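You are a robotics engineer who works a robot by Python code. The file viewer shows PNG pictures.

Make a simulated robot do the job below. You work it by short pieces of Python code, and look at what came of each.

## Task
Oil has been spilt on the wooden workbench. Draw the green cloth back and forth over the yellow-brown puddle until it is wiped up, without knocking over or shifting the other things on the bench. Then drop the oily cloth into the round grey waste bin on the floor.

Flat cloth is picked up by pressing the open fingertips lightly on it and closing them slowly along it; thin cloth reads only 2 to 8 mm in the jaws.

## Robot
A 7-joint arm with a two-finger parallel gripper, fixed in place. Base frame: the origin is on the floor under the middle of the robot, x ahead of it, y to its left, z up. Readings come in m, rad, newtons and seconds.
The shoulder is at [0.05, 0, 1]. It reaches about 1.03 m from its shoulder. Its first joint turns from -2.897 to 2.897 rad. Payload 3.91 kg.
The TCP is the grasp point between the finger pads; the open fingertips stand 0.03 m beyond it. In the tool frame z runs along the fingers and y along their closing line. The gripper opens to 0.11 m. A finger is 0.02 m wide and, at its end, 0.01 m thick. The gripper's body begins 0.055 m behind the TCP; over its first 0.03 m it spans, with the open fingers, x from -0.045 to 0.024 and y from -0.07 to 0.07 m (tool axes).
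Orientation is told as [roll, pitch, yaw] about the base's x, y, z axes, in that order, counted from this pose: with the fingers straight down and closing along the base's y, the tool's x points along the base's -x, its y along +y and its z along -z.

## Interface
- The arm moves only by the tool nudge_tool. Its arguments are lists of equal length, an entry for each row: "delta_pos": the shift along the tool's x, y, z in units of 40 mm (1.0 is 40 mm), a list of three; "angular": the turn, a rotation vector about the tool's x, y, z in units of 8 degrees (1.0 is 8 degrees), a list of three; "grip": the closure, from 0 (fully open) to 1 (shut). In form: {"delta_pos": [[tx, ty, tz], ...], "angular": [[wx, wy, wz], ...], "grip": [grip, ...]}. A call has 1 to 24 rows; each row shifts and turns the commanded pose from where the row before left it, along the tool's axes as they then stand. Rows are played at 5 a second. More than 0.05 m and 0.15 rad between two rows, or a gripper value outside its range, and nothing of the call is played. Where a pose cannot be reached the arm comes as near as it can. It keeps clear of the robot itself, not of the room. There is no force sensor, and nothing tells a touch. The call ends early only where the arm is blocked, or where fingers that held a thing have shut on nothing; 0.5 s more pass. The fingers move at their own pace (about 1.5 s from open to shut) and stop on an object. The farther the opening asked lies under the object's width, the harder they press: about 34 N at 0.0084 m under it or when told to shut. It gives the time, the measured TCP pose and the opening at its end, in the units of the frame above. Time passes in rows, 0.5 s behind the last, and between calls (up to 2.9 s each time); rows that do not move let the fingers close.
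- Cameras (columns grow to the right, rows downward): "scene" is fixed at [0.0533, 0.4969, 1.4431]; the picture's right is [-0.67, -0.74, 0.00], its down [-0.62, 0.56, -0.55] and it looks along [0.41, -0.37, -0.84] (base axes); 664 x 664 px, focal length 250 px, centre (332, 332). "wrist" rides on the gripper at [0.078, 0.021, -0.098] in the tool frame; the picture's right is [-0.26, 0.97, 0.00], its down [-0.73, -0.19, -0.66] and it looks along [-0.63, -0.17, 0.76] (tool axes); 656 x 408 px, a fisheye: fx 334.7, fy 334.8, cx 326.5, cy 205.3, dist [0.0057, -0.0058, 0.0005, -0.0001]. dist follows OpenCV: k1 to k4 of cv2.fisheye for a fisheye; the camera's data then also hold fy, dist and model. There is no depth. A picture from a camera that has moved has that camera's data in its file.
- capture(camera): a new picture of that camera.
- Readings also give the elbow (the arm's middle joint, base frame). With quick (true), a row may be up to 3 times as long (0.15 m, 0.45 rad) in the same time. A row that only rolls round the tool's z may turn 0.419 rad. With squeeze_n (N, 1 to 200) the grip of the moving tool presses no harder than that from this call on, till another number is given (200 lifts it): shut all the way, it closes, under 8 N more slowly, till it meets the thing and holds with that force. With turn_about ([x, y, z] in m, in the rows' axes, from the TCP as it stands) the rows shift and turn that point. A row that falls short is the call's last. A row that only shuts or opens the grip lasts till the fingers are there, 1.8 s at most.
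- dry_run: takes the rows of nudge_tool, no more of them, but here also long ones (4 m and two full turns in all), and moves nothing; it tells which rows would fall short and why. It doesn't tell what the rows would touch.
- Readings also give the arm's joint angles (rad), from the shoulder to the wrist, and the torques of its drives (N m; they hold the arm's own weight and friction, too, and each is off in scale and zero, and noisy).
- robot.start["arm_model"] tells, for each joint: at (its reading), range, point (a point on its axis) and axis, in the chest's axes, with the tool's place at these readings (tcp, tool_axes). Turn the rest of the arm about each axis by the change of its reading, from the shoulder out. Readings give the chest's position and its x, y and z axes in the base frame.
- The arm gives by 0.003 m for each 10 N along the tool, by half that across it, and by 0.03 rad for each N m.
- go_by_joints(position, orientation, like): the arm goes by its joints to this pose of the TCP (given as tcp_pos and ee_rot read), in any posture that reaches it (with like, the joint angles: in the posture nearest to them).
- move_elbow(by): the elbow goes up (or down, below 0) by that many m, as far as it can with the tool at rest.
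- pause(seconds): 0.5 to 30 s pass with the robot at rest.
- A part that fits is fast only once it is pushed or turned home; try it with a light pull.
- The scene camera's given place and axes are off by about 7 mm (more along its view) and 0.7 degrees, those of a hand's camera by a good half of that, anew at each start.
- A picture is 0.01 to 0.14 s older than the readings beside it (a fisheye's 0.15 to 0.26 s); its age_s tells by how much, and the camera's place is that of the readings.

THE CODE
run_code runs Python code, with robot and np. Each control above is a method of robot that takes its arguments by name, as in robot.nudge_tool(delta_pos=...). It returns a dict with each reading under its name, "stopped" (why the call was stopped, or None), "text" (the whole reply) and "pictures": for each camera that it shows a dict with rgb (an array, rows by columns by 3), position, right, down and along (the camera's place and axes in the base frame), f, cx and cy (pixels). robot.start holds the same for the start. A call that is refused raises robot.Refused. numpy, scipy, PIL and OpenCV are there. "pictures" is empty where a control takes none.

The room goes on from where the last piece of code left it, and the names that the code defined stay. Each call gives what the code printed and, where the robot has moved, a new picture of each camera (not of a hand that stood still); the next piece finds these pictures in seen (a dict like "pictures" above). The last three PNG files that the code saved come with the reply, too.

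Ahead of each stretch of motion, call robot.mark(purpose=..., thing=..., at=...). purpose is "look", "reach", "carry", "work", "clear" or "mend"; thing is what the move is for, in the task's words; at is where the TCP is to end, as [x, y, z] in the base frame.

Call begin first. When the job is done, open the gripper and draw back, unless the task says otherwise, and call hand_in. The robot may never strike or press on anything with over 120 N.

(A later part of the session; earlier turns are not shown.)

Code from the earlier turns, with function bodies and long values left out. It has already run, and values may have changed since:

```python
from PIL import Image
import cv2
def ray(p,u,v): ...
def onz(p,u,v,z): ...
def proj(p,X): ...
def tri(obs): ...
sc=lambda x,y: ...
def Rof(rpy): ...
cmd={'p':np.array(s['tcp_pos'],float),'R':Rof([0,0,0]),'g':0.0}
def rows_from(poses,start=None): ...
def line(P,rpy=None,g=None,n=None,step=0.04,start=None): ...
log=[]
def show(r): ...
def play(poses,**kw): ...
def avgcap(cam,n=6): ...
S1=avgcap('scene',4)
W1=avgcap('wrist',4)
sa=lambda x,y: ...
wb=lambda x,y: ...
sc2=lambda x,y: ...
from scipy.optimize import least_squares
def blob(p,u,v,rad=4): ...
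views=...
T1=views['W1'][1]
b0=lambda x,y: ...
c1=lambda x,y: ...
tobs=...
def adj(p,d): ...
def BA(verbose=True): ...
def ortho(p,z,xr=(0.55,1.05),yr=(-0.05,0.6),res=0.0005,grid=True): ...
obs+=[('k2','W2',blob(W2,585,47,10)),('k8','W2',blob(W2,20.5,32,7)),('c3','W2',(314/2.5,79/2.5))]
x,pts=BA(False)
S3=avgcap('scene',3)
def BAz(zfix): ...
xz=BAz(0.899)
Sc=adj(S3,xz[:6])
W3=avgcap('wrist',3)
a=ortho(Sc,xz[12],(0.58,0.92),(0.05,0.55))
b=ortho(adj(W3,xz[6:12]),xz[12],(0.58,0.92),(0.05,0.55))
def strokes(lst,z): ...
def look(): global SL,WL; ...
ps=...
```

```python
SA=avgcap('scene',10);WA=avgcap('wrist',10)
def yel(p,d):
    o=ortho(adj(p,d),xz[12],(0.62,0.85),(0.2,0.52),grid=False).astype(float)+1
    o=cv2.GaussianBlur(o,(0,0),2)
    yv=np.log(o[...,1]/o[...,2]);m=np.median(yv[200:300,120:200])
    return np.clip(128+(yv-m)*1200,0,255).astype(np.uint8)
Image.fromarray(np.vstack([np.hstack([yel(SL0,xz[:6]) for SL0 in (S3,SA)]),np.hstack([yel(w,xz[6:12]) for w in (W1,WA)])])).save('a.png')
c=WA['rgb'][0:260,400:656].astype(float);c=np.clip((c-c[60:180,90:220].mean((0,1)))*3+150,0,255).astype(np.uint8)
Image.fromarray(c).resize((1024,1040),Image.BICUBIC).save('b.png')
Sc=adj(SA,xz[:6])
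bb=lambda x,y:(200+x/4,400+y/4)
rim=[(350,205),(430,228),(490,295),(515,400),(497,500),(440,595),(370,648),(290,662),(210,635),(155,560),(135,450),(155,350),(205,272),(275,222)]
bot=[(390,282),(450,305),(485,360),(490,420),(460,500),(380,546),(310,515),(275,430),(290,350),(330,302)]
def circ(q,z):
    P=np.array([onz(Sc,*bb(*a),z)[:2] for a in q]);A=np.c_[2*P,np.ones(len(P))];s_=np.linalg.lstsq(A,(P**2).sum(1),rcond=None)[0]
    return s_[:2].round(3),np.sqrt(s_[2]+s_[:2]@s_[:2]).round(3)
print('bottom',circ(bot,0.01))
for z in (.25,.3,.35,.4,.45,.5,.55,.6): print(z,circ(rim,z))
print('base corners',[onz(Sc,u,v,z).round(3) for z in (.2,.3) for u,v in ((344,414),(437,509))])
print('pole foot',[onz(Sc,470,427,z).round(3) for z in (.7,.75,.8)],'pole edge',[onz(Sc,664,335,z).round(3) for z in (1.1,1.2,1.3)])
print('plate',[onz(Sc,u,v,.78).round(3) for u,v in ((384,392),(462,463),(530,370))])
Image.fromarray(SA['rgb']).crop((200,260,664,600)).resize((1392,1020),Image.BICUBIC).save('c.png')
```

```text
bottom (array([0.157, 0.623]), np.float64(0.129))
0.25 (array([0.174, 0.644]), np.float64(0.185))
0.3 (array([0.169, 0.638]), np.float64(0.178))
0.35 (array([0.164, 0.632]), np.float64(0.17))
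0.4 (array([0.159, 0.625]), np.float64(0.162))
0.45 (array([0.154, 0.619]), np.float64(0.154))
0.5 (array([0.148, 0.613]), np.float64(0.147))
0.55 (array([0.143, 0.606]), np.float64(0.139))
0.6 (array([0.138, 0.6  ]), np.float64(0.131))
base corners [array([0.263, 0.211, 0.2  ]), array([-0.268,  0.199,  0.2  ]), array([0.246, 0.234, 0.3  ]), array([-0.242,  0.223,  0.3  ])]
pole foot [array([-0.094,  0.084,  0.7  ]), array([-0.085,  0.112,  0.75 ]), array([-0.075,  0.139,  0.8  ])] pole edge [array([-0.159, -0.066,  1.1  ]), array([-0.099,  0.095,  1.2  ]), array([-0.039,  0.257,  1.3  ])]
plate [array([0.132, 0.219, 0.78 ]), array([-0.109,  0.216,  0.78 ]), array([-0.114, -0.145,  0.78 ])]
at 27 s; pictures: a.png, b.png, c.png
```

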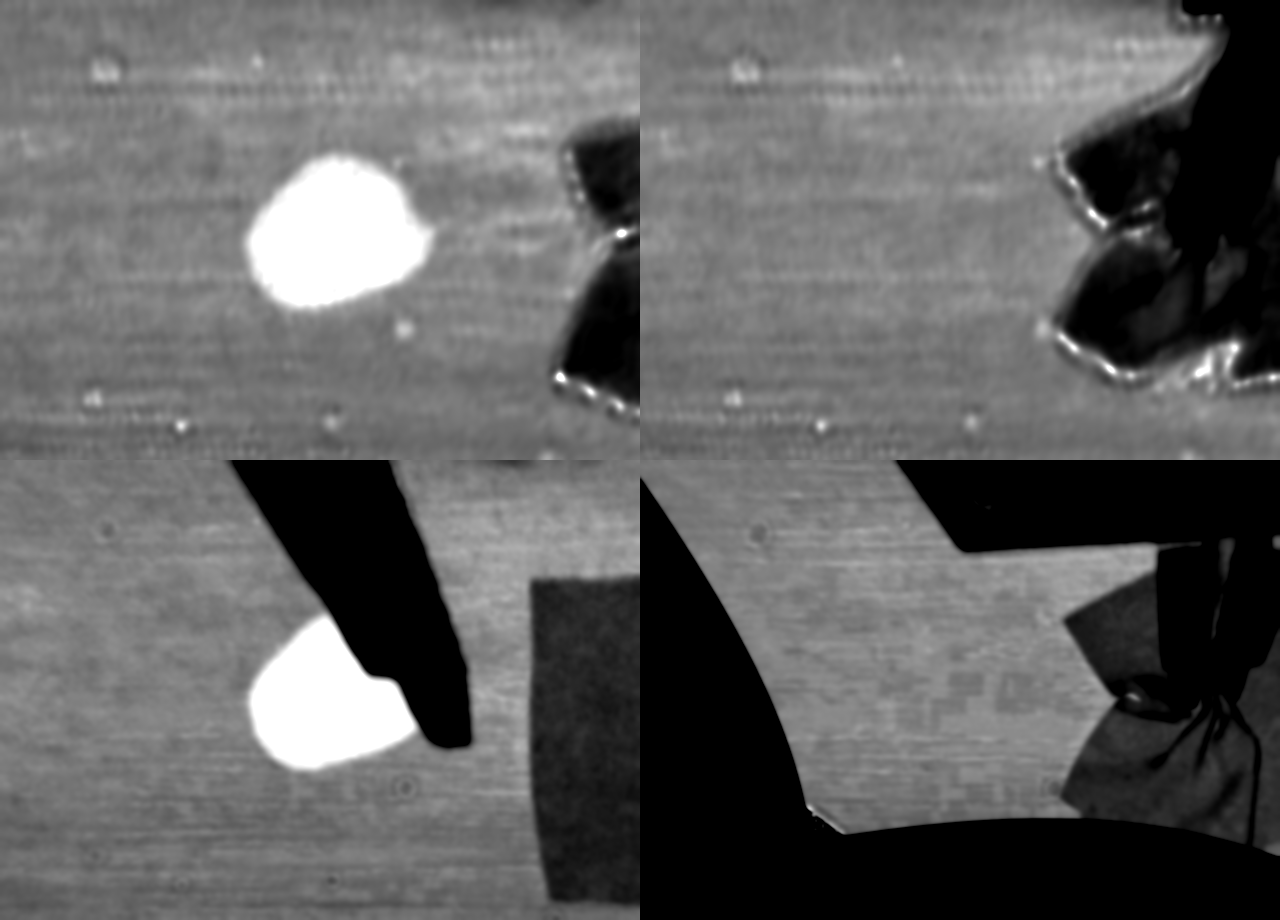

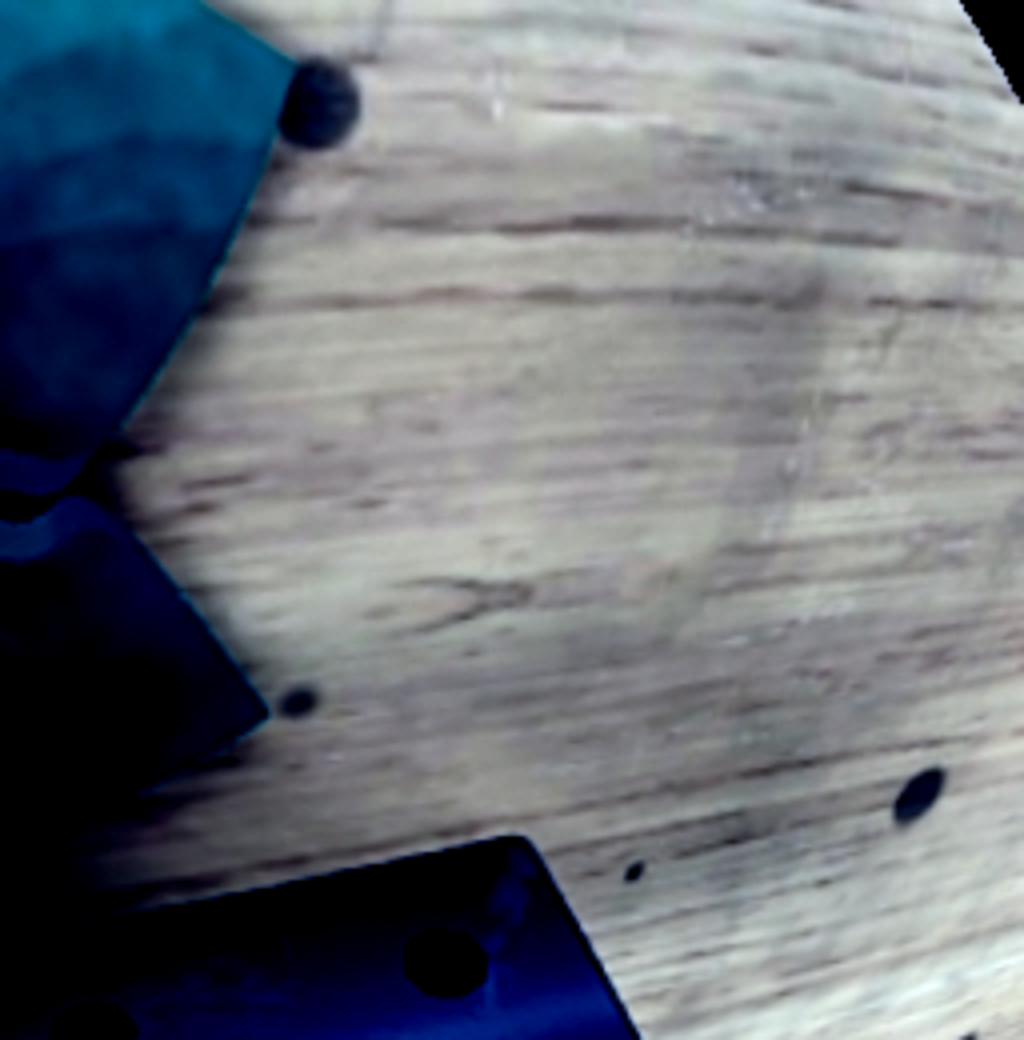

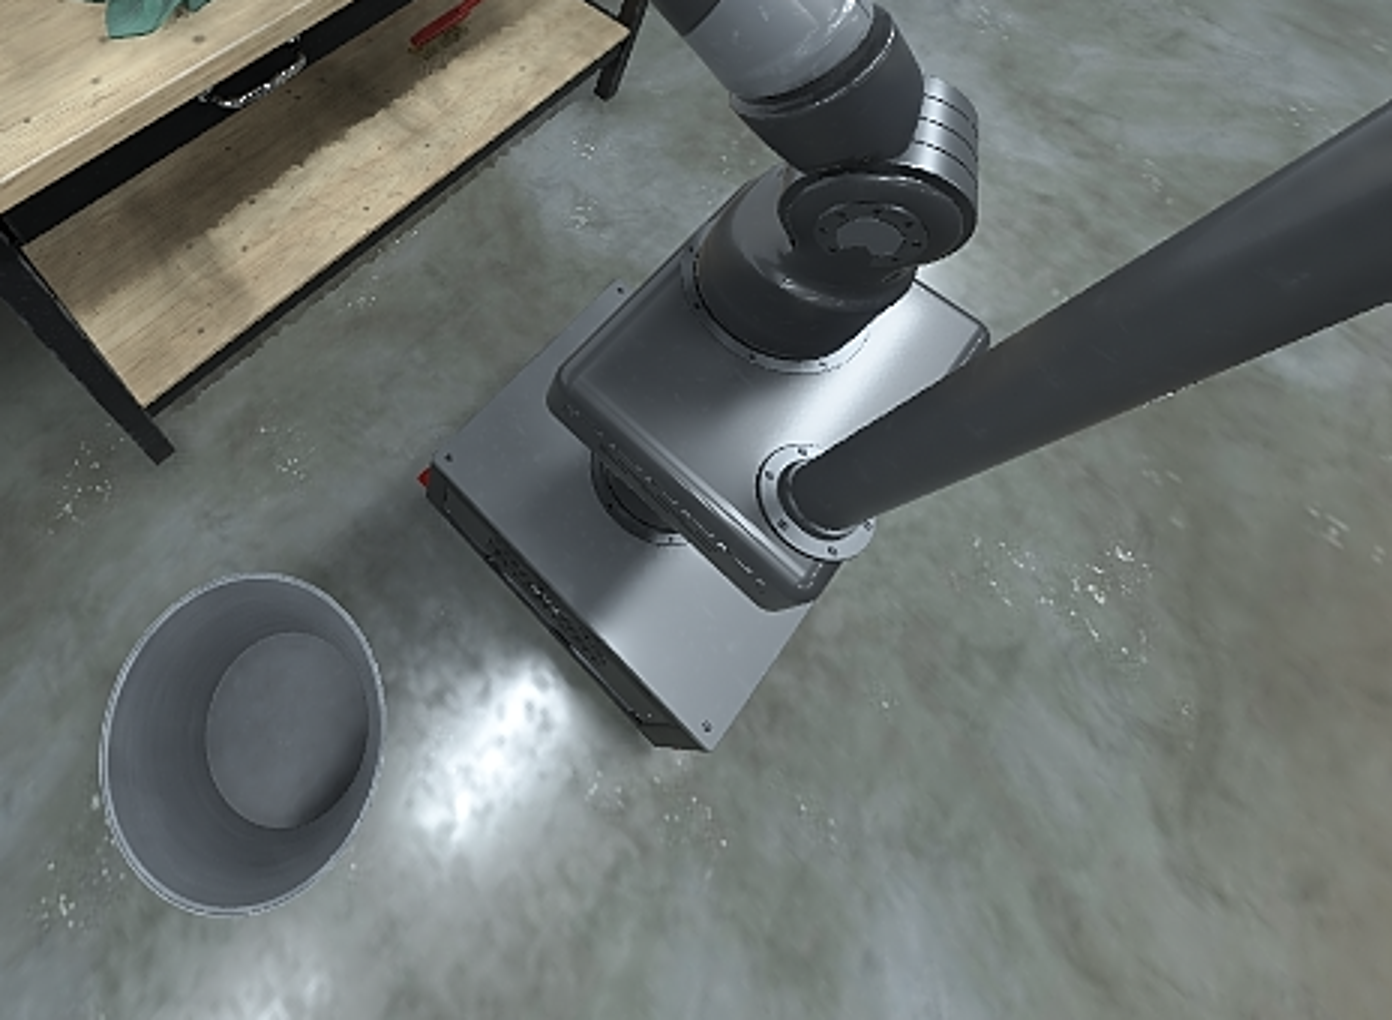

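```python
def lum(p,d):
    o=ortho(adj(p,d),xz[12],(0.62,0.85),(0.2,0.52),grid=False).astype(float)+1
    return cv2.GaussianBlur(o,(0,0),2)
A=lum(SA,xz[:6]);B=lum(S3,xz[:6]);rt=np.log(A/B);rt-=np.median(rt[200:300,120:200],axis=(0,1))
A2=lum(WA,xz[6:12]);B2=lum(W1,xz[6:12])
B2=np.roll(B2,5,1);rt2=np.log(A2/B2);rt2-=np.median(rt2[200:300,160:220],axis=(0,1))
en=lambda A:np.clip((A-A[200:300,160:400].mean((0,1)))*4+140,0,255)
Image.fromarray(np.vstack([np.hstack([np.clip(128+rt*1200,0,255),np.clip(128+rt2*1000,0,255)]),np.hstack([en(A),en(A2)])]).astype(np.uint8)).save('a.png')
```

```text
at 27 s; pictures: a.png
```

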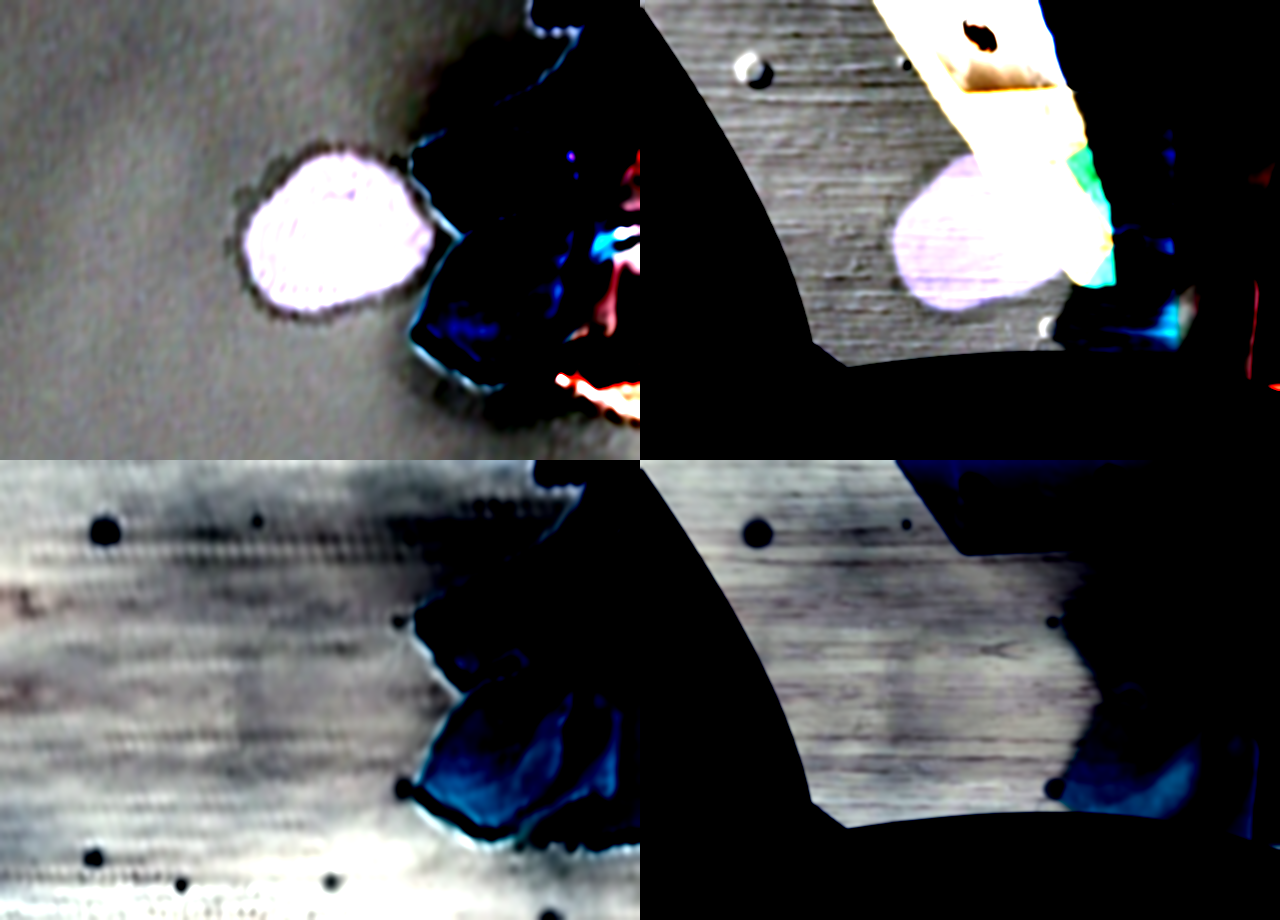

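```python
ps=strokes([(0.720,0.44,10),(0.740,0.335,6)],0.9305)
for i in range(1,9):
    Y=0.335+(0.485-0.335)*(0.5-0.5*np.cos(np.pi*i/8));X=min(0.740,0.05+np.sqrt(0.803**2-Y**2))
    ps.append((np.array([X,Y,0.9305]),cmd['R'],1.0))
t=robot.dry_run(**rows_from(ps))['text'];print(t,ps[-1][0])
if 'every row' in t:
    robot.mark(purpose='work',thing='yellow-brown puddle',at=[float(ps[-1][0][0]),0.485,0.933])
    r=play(ps);look()
    WA2=avgcap('wrist',8);SA2=avgcap('scene',8)
    Image.fromarray(np.vstack([np.hstack([en(A),en(A2)]),np.hstack([np.clip((lum(SA2,xz[:6])-lum(SA2,xz[:6])[200:300,350:500].mean((0,1)))*4+140,0,255),np.clip((lum(WA2,xz[6:12])-lum(WA2,xz[6:12])[200:300,280:400].mean((0,1)))*4+140,0,255)])]).astype(np.uint8)).save('b.png')
```

```text
every row is in reach [0.6899875 0.485     0.9305   ]
{'t': 32.6, 'stopped': None, 'tcp_pos': [0.6919, 0.485, 0.9332], 'ee_rot': [0.001, -0.003, 0.069], 'finger_gap': 0.0079, 'joint angles': [-0.668, 1.175, -0.094, 0.464, 0.086, 1.503, 0.557], 'joint torques': [-2.01, -20.46, 0.06, -11.25, 1.12, 0.26, -0.17], 'elbow': [0.3696, 0.2483, 1.1273]}
cmd [0.69   0.485  0.9305]
at 33 s; pictures: scene, wrist, a.png, b.png
```

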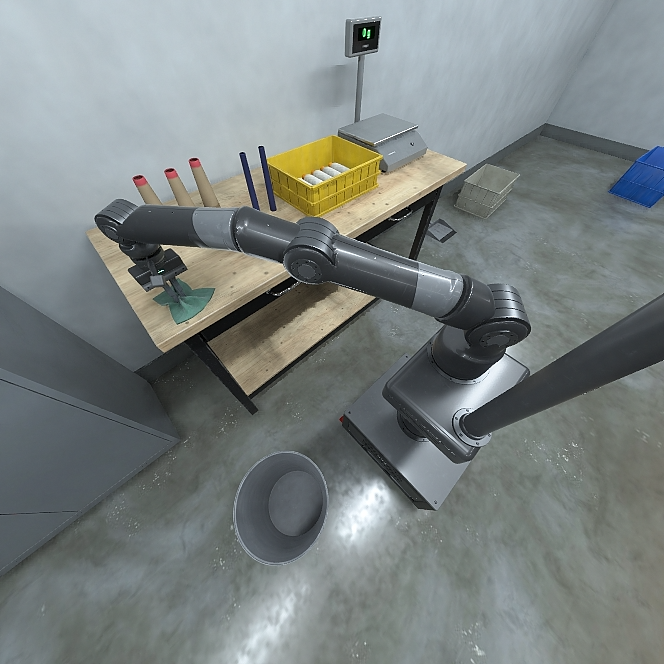

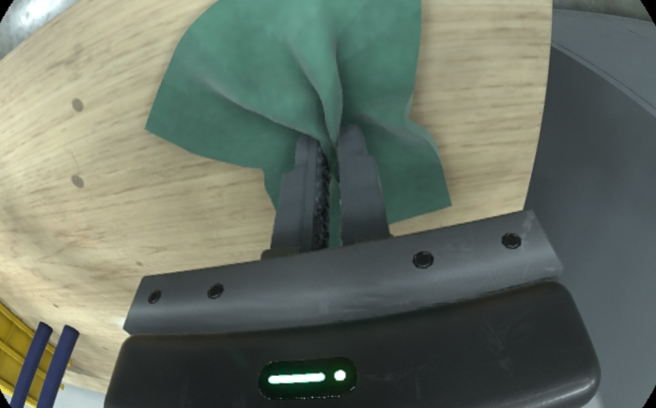

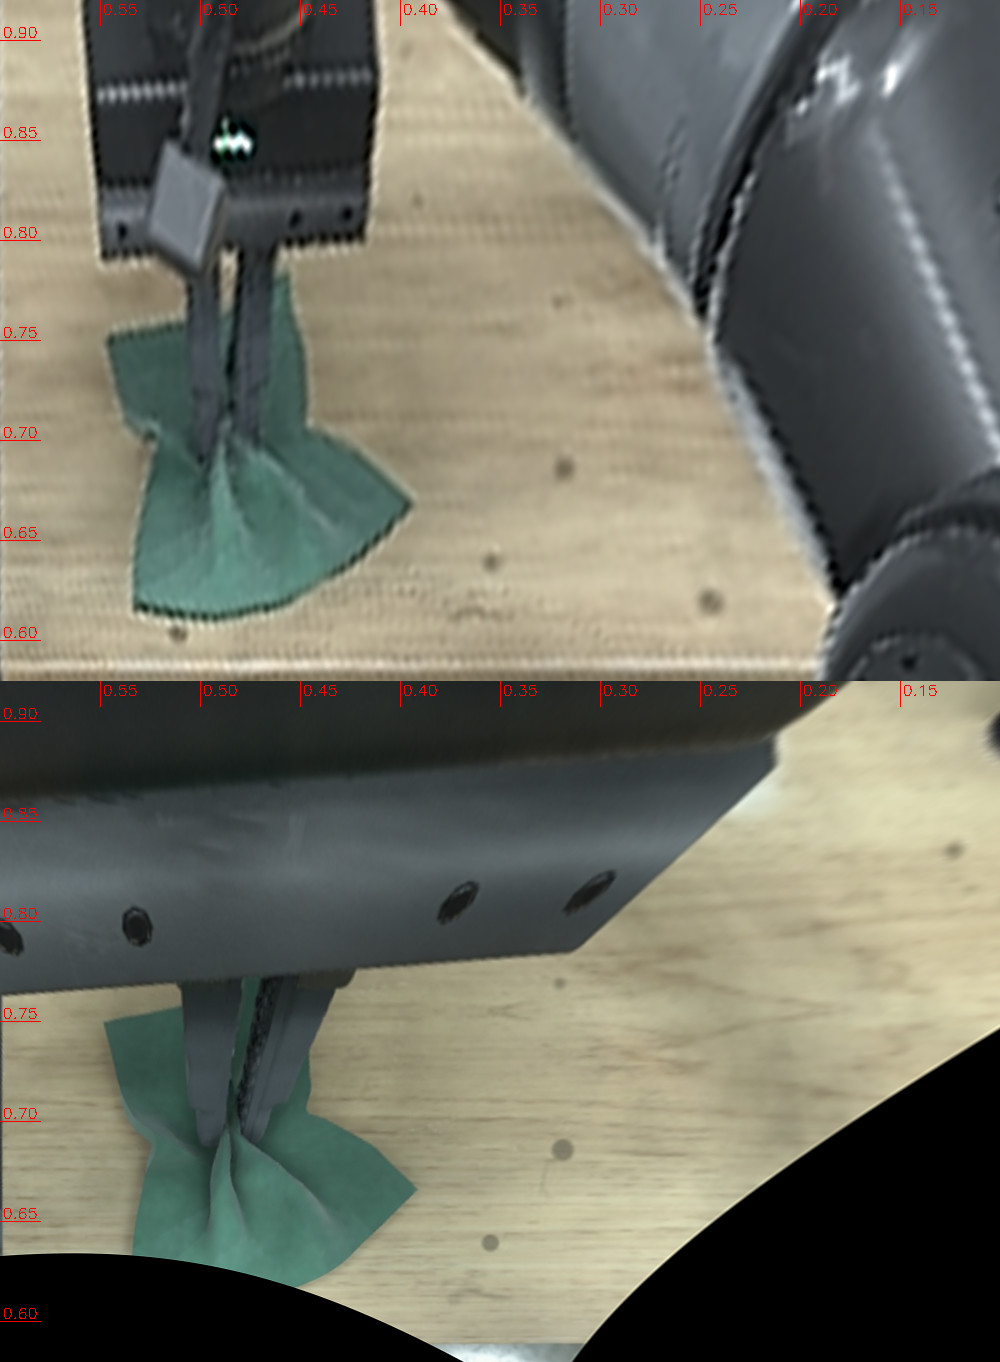

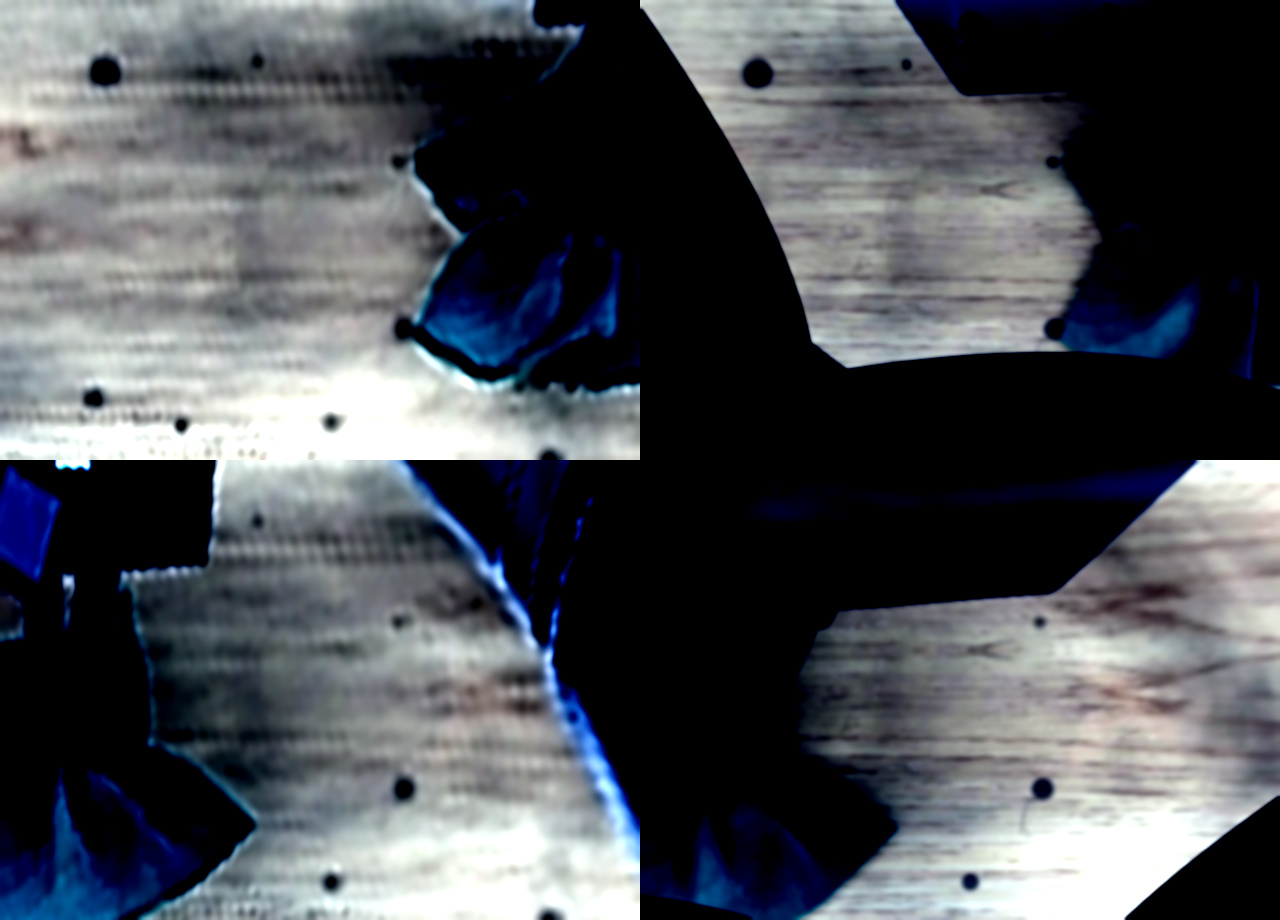

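```python
def hp(rt,mask):
    g=rt.mean(2);m=mask.astype(float)
    lo=cv2.GaussianBlur(g*m,(0,0),25)/np.maximum(cv2.GaussianBlur(m,(0,0),25),1e-3)
    return np.clip(128+(g-lo)*2500,0,255)*m
wood=lambda A:cv2.erode(((A[...,0]>A[...,2]+15)&(A[...,0]>A[...,1]-8)).astype(np.uint8),np.ones((21,21)))>0
C=lum(SA2,xz[:6]);C2=lum(WA2,xz[6:12])
pud=cv2.dilate((yel(S3,xz[:6])>230).astype(np.uint8),np.ones((5,5)))>0
r1=np.log(C/A);r2=np.log(C/B)
Image.fromarray(np.hstack([hp(r1,wood(C)&wood(A)),hp(r2,wood(C)&wood(B)&~pud)]).astype(np.uint8)).save('a.png')
js=np.arange(180,400,10)
print('y   ',(0.52-js*.0005).round(3))
for nme,I in (('S before',B),('S mid',A),('S now',C),('W mid',A2),('W now',C2)):
    print(nme,np.array([I[225:265,j-5:j+5].mean() for j in js]).round(1))
for nme,I in (('S before',B),('S mid',A),('S now',C)):
    print(nme,np.array([I[188:202,j-5:j+5].mean() for j in js]).round(1))
c=WA2['rgb'][80:300,20:290].astype(float);c=np.clip((c-c[100:170,80:200].mean((0,1)))*3+150,0,255).astype(np.uint8)
Image.fromarray(c).resize((1080,880),Image.BICUBIC).save('b.png')
```

```text
y    [0.43  0.425 0.42  0.415 0.41  0.405 0.4   0.395 0.39  0.385 0.38  0.375
 0.37  0.365 0.36  0.355 0.35  0.345 0.34  0.335 0.33  0.325]
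S before [163.1 162.  161.9 162.3 164.  162.7 158.5 136.6 129.4 131.4 132.1 131.4
 129.7 130.6 129.9 129.5 129.7 129.7 130.7 129.  130.9 130. ]
S mid [162.7 161.1 161.2 161.7 163.1 159.1 153.8 151.5 152.  154.9 155.8 156.1
 156.8 158.1 158.7 158.8 160.1 159.9 160.6 159.4 158.3 156.9]
S now [126.7 128.8 131.6 134.8 138.2 137.  134.9 133.7 134.7 138.9 141.6 143.3
 145.5 147.7 149.2 150.4 152.6 153.9 155.5 155.4 155.4 155.9]
W mid [157.6 158.  157.1 158.  158.3 159.9 157.  152.8 149.9 150.5 153.2 155.1
 155.2 155.7 157.2 158.1 159.  159.9 160.2 161.3 160.4 159.6]
W now [134.  135.5 138.9 141.4 143.9 142.9 141.  140.7 143.2 146.8 149.1 150.7
 153.3 156.5 158.1 159.7 161.3 162.8 164.6 164.7 165.4 165.9]
S before [162.2 161.  161.1 161.3 157.7 155.3 154.4 153.5 155.4 156.3 138.8 131.9
 130.3 129.1 126.4 129.1 124.8 130.1 125.4 131.2 131.7 135.9]
S mid [162.2 159.7 159.2 159.3 156.3 153.2 148.  146.8 149.4 154.2 155.7 154.4
 152.6 151.6 151.2 150.5 147.2 147.7 152.4 156.1 158.5 160.4]
S now [134.7 135.1 137.6 139.1 137.3 136.7 135.6 136.3 138.9 144.3 147.4 147.6
 147.4 147.2 148.  147.5 145.1 145.4 150.4 155.8 158.6 164.1]
at 33 s; pictures: a.png, b.png
```

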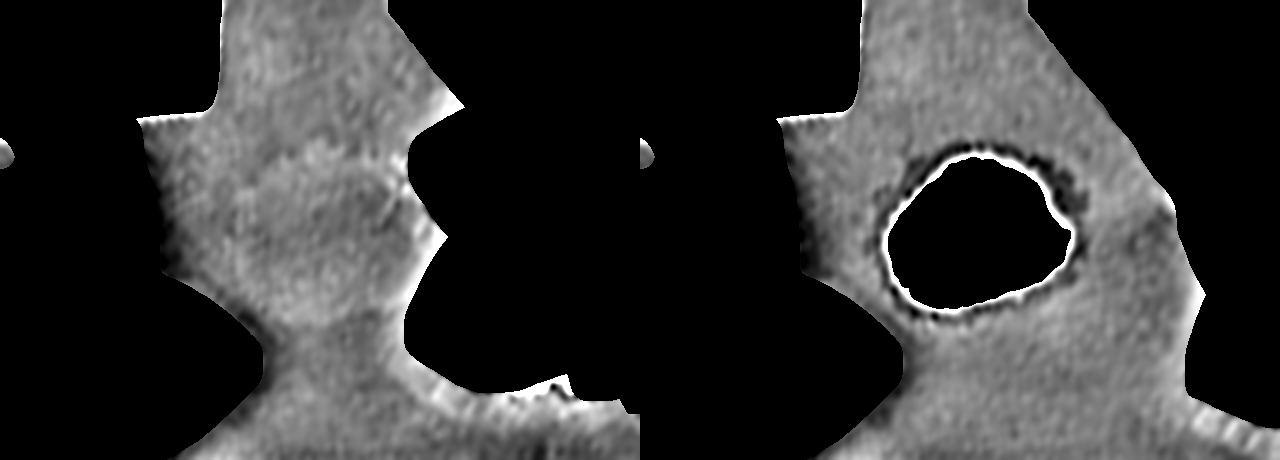

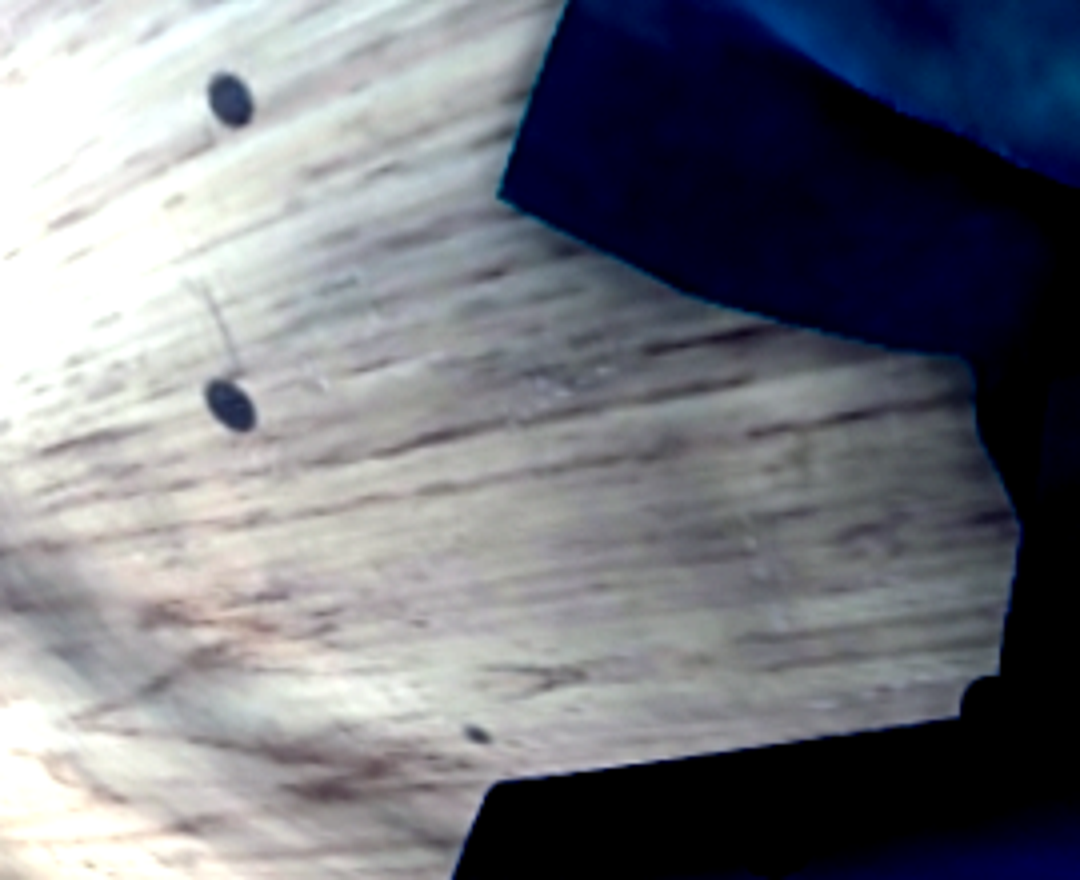

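```python
print([(l[1]['t'],list(l[1]['pictures'].keys())) for l in log])
from scipy.interpolate import CubicSpline, BSpline
def bez(ctrl,n,yaw0,yaw1,g=1.0,ramp=0.18):
    ctrl=np.array(ctrl,float);k=3;m=len(ctrl)
    kn=np.r_[np.zeros(k),np.linspace(0,1,m-k+1),np.ones(k)];sp=BSpline(kn,ctrl,k)
    u=np.linspace(0,1,2001);P=sp(u);L=np.r_[0,np.cumsum(np.linalg.norm(np.diff(P,axis=0),axis=1))]
    tt=np.linspace(0,1,1001);v=np.minimum(1,np.minimum(tt,1-tt)/ramp);sv=np.cumsum(v);sv/=sv[-1]
    out=[]
    for i in range(1,n+1):
        a=np.interp(i/n,tt,sv);out.append((sp(np.interp(a*L[-1],L,u)),Rof([0,0,yaw0+(yaw1-yaw0)*(3*a*a-2*a**3)]),g))
    print('len',L[-1].round(3),'max step',max(np.linalg.norm(out[i+1][0]-out[i][0]) for i in range(n-1)).round(4))
    return out
p0=cmd['p']
carry=bez([p0,[0.66,0.475,1.00],[0.60,0.48,1.08],[0.44,0.53,1.08],[0.26,0.60,0.92],[0.16,0.625,0.72],[0.158,0.624,0.56]],30,np.radians(4),np.radians(45))
print(np.array([c[0] for c in carry]).round(3))
sub=carry[:12]+carry[13::2]
d=robot.dry_run(**rows_from(sub));print(d)
# cabinet footprint
print([onz(Sc,u,v,0).round(3) for u,v in ((180,440),(0,575),(135,372))])
```

```text
[(3.5, []), (5.7, []), (6.9, []), (7.7, []), (13.7, []), (18.9, []), (23.2, []), (27.2, []), (32.6, [])]
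len 0.937 max step 0.0381
[[0.689 0.485 0.934]
 [0.684 0.483 0.943]
 [0.677 0.481 0.959]
 [0.665 0.479 0.981]
 [0.648 0.479 1.008]
 [0.623 0.48  1.036]
 [0.593 0.486 1.058]
 [0.558 0.495 1.071]
 [0.522 0.505 1.074]
 [0.485 0.517 1.07 ]
 [0.451 0.528 1.059]
 [0.418 0.54  1.044]
 [0.388 0.551 1.024]
 [0.359 0.562 1.001]
 [0.332 0.571 0.976]
 [0.307 0.58  0.949]
 [0.283 0.589 0.921]
 [0.261 0.596 0.891]
 [0.24  0.602 0.859]
 [0.221 0.608 0.827]
 [0.205 0.613 0.793]
 [0.191 0.617 0.757]
 [0.179 0.62  0.721]
 [0.171 0.622 0.684]
 [0.164 0.623 0.647]
 [0.161 0.624 0.616]
 [0.159 0.624 0.591]
 [0.158 0.624 0.574]
 [0.158 0.624 0.563]
 [0.158 0.624 0.56 ]]
{'stopped': None, 'text': 'every row is in reach', 'every row is in reach': '', 'pictures': {}}
[array([0.798, 0.913, 0.   ]), array([0.799, 1.697, 0.   ]), array([1.372, 0.949, 0.   ])]
at 33 s; pictures: scene, wrist
```

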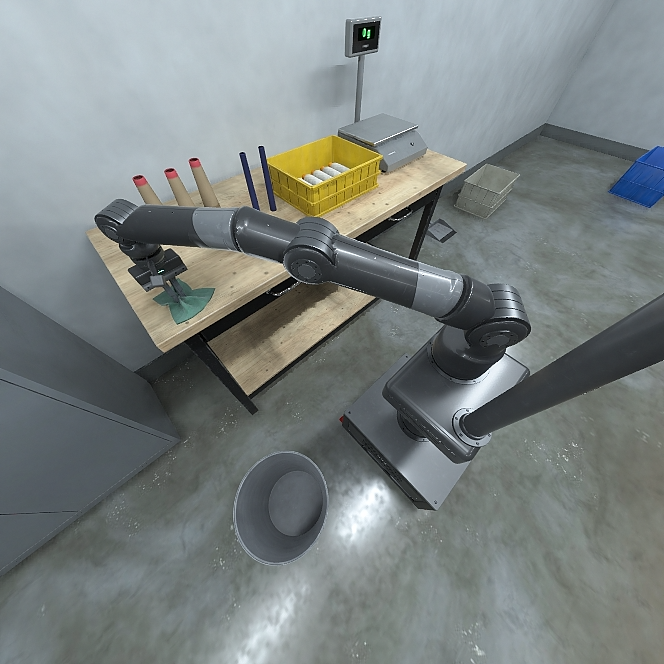

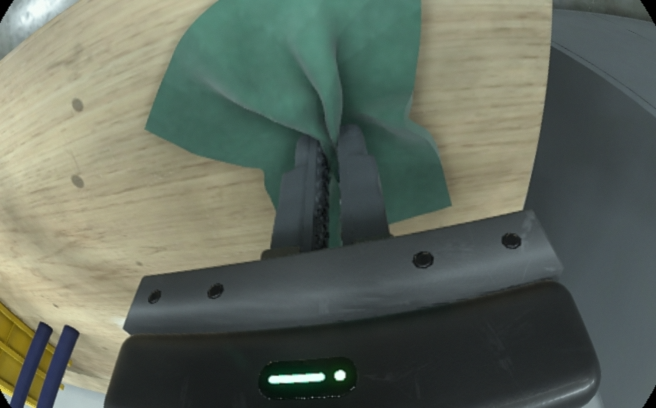

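```python
carry=bez([p0,[0.665,0.478,1.00],[0.60,0.48,1.08],[0.44,0.53,1.075],[0.26,0.60,0.92],[0.16,0.625,0.72],[0.158,0.624,0.55]],24,np.radians(4),np.radians(45),ramp=0.18)
t=robot.dry_run(**rows_from(carry))['text'];print(t)
if 'every row' in t:
    robot.mark(purpose='carry',thing='oily cloth',at=[0.158,0.624,0.55])
    r=play(carry)
    SB=avgcap('scene',10)
    Image.fromarray(SB['rgb']).crop((190,410,390,610)).resize((1000,1000),Image.BICUBIC).save('b.png')
    Image.fromarray(ortho(adj(SB,xz[:6]),xz[12],(0.58,0.92),(0.05,0.6),grid=False)).save('a.png')
    D=lum(SB,xz[:6])
    Image.fromarray(np.vstack([np.hstack([yel(SB,xz[:6]),en(D).mean(2)]),np.hstack([hp(np.log(D/C),wood(C)&wood(D)),hp(np.log(D/B),wood(D)&wood(B)&~pud)])]).astype(np.uint8)).save('c.png')
```

```text
len 0.944 max step 0.048
every row is in reach
{'t': 37.9, 'stopped': None, 'tcp_pos': [0.1593, 0.6243, 0.5488], 'ee_rot': [0.001, 0.001, 0.78], 'finger_gap': 0.0076, 'joint angles': [-1.358, 1.26, 0.056, 1.398, -0.113, 0.485, 0.695], 'joint torques': [0.64, -21.53, -0.16, -8.88, 0.02, 0.24, -0.27], 'elbow': [0.1343, 0.4017, 1.093]}
cmd [0.158 0.624 0.55 ]
at 38 s; pictures: scene, wrist, b.png, a.png, c.png
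```

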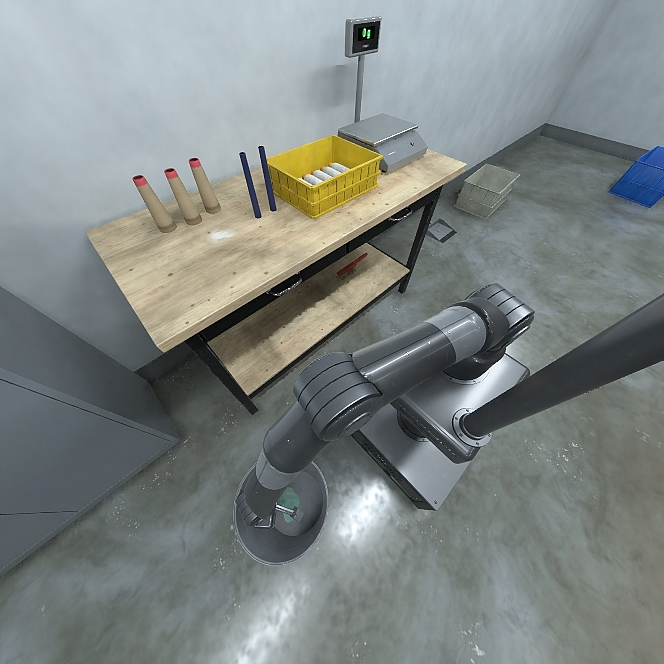

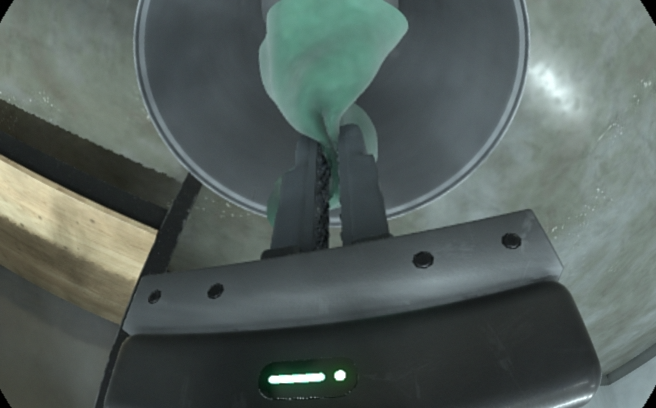

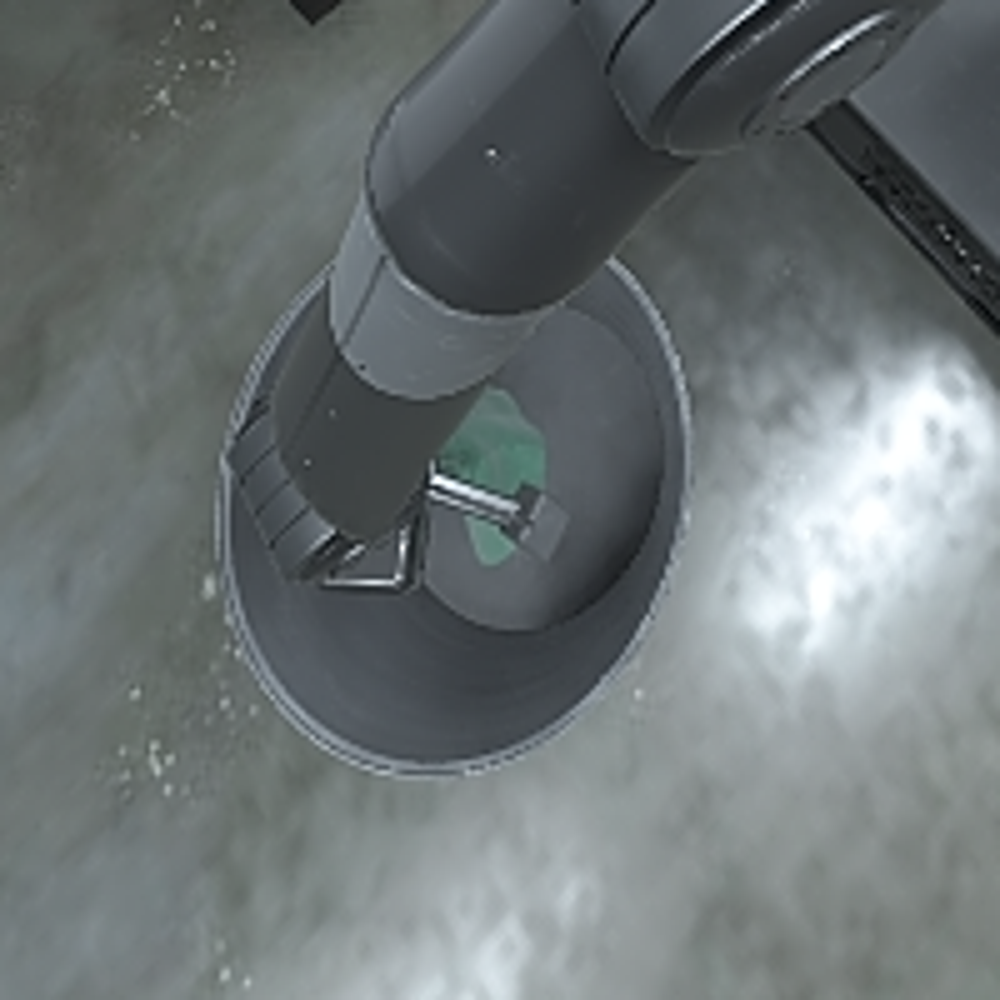

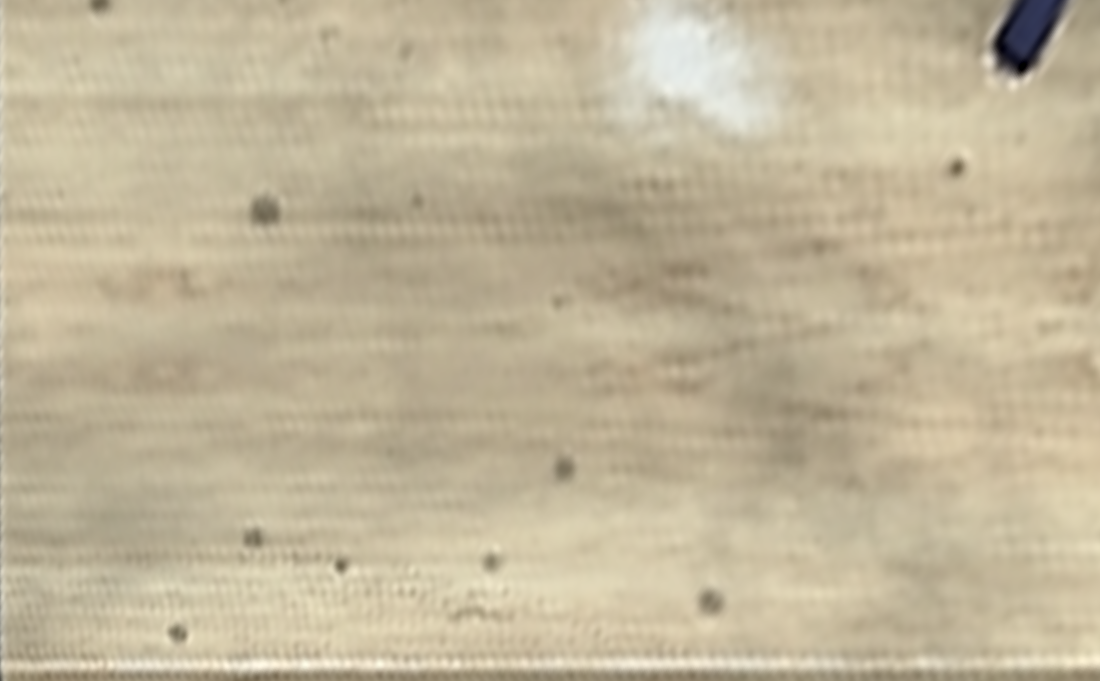

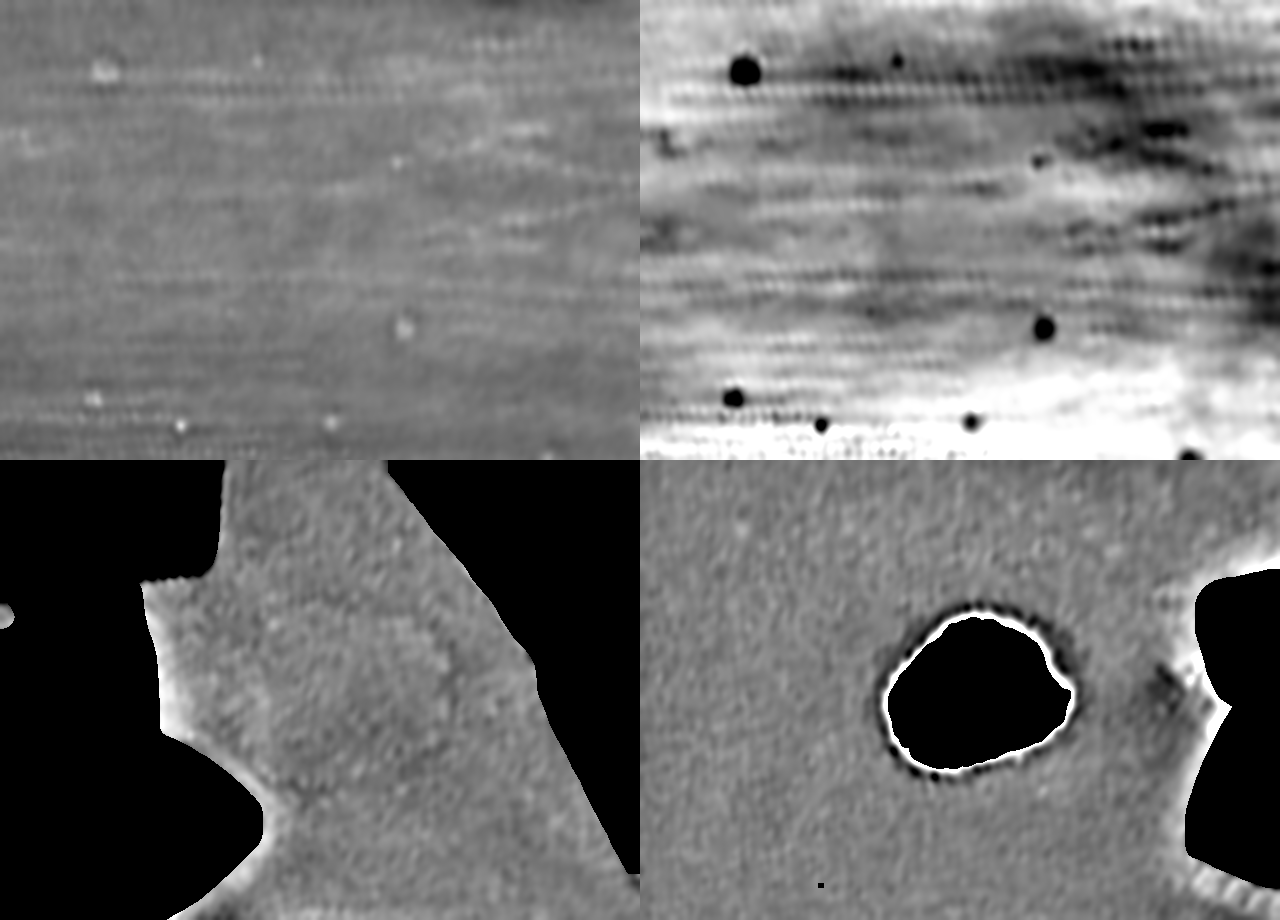

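```python
Wb=adj(seen['wrist'],xz[6:12])
q=[(135,40),(148,110),(190,173),(250,211),(400,217),(470,172),(515,110),(530,40)]
for z in (.3,.35,.4):
    P=np.array([onz(Wb,*a,z)[:2] for a in q]);A_=np.c_[2*P,np.ones(len(P))];s_=np.linalg.lstsq(A_,(P**2).sum(1),rcond=None)[0]
    print(z,s_[:2].round(3),np.sqrt(s_[2]+s_[:2]@s_[:2]).round(3))
    if z==.35: off=np.linalg.norm(s_[:2]-cmd['p'][:2])
if off<0.04:
    robot.mark(purpose='clear',thing='oily cloth',at=[0.158,0.624,0.55])
    r=play([(cmd['p'].copy(),cmd['R'],0.0)])
```

```text
0.3 [0.194 0.648] 0.236
0.35 [0.18  0.639] 0.203
0.4 [0.165 0.629] 0.17
{'t': 40.0, 'stopped': None, 'tcp_pos': [0.1595, 0.6247, 0.5489], 'ee_rot': [0.001, 0.0, 0.784], 'finger_gap': 0.1101, 'joint angles': [-1.358, 1.26, 0.056, 1.396, -0.113, 0.487, 0.693], 'joint torques': [0.66, -21.01, -0.13, -9.37, 0.16, 0.3, -0.13], 'elbow': [0.1362, 0.4007, 1.0916]}
cmd [0.158 0.624 0.55 ]
at 40 s; pictures: scene, wrist
```

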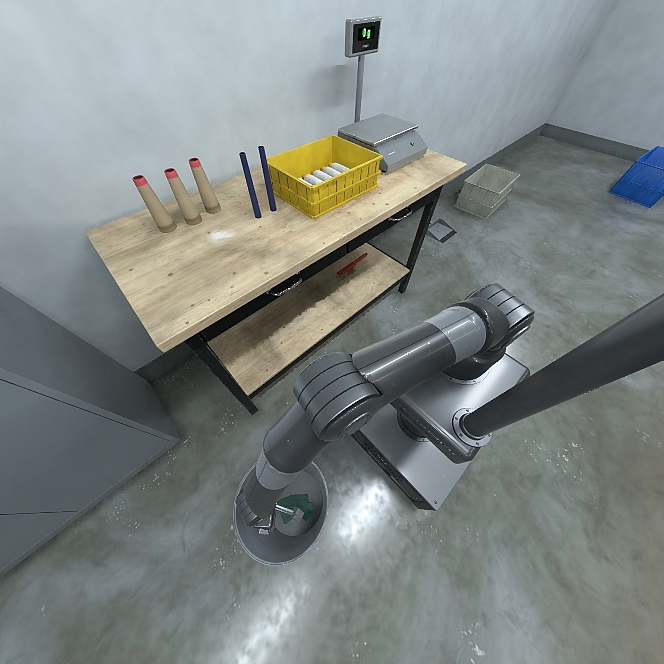

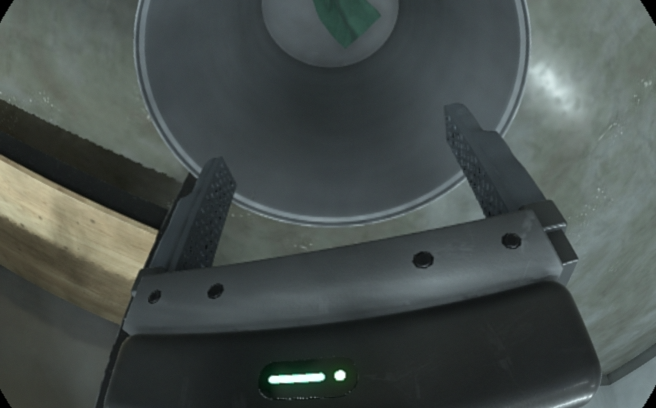

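```python
tgt=[0.27,0.57,0.76]
ps=line(tgt,n=9)
t=robot.dry_run(**rows_from(ps))['text'];print(t)
if 'every row' in t:
    robot.mark(purpose='clear',thing='round grey waste bin',at=tgt)
    r=play(ps)
SE=avgcap('scene',4)
Image.fromarray(SE['rgb']).crop((190,410,390,610)).resize((800,800),Image.BICUBIC).save('b.png')
Image.fromarray(np.vstack([S1['rgb'][100:360,70:480],SE['rgb'][100:360,70:480]])).resize((1025,1300),Image.BICUBIC).save('a.png')
```

```text
every row is in reach
{'t': 42.2, 'stopped': None, 'tcp_pos': [0.2715, 0.5685, 0.7605], 'ee_rot': [0.003, 0.0, 0.784], 'finger_gap': 0.1101, 'joint angles': [-1.126, 0.822, 0.101, 1.663, -0.119, 0.663, 0.506], 'joint torques': [0.34, -18.43, 0.11, -11.02, 0.12, 0.35, -0.12], 'elbow': [0.1896, 0.3053, 1.2576]}
cmd [0.27 0.57 0.76]
at 42 s; pictures: scene, wrist, b.png, a.png
```

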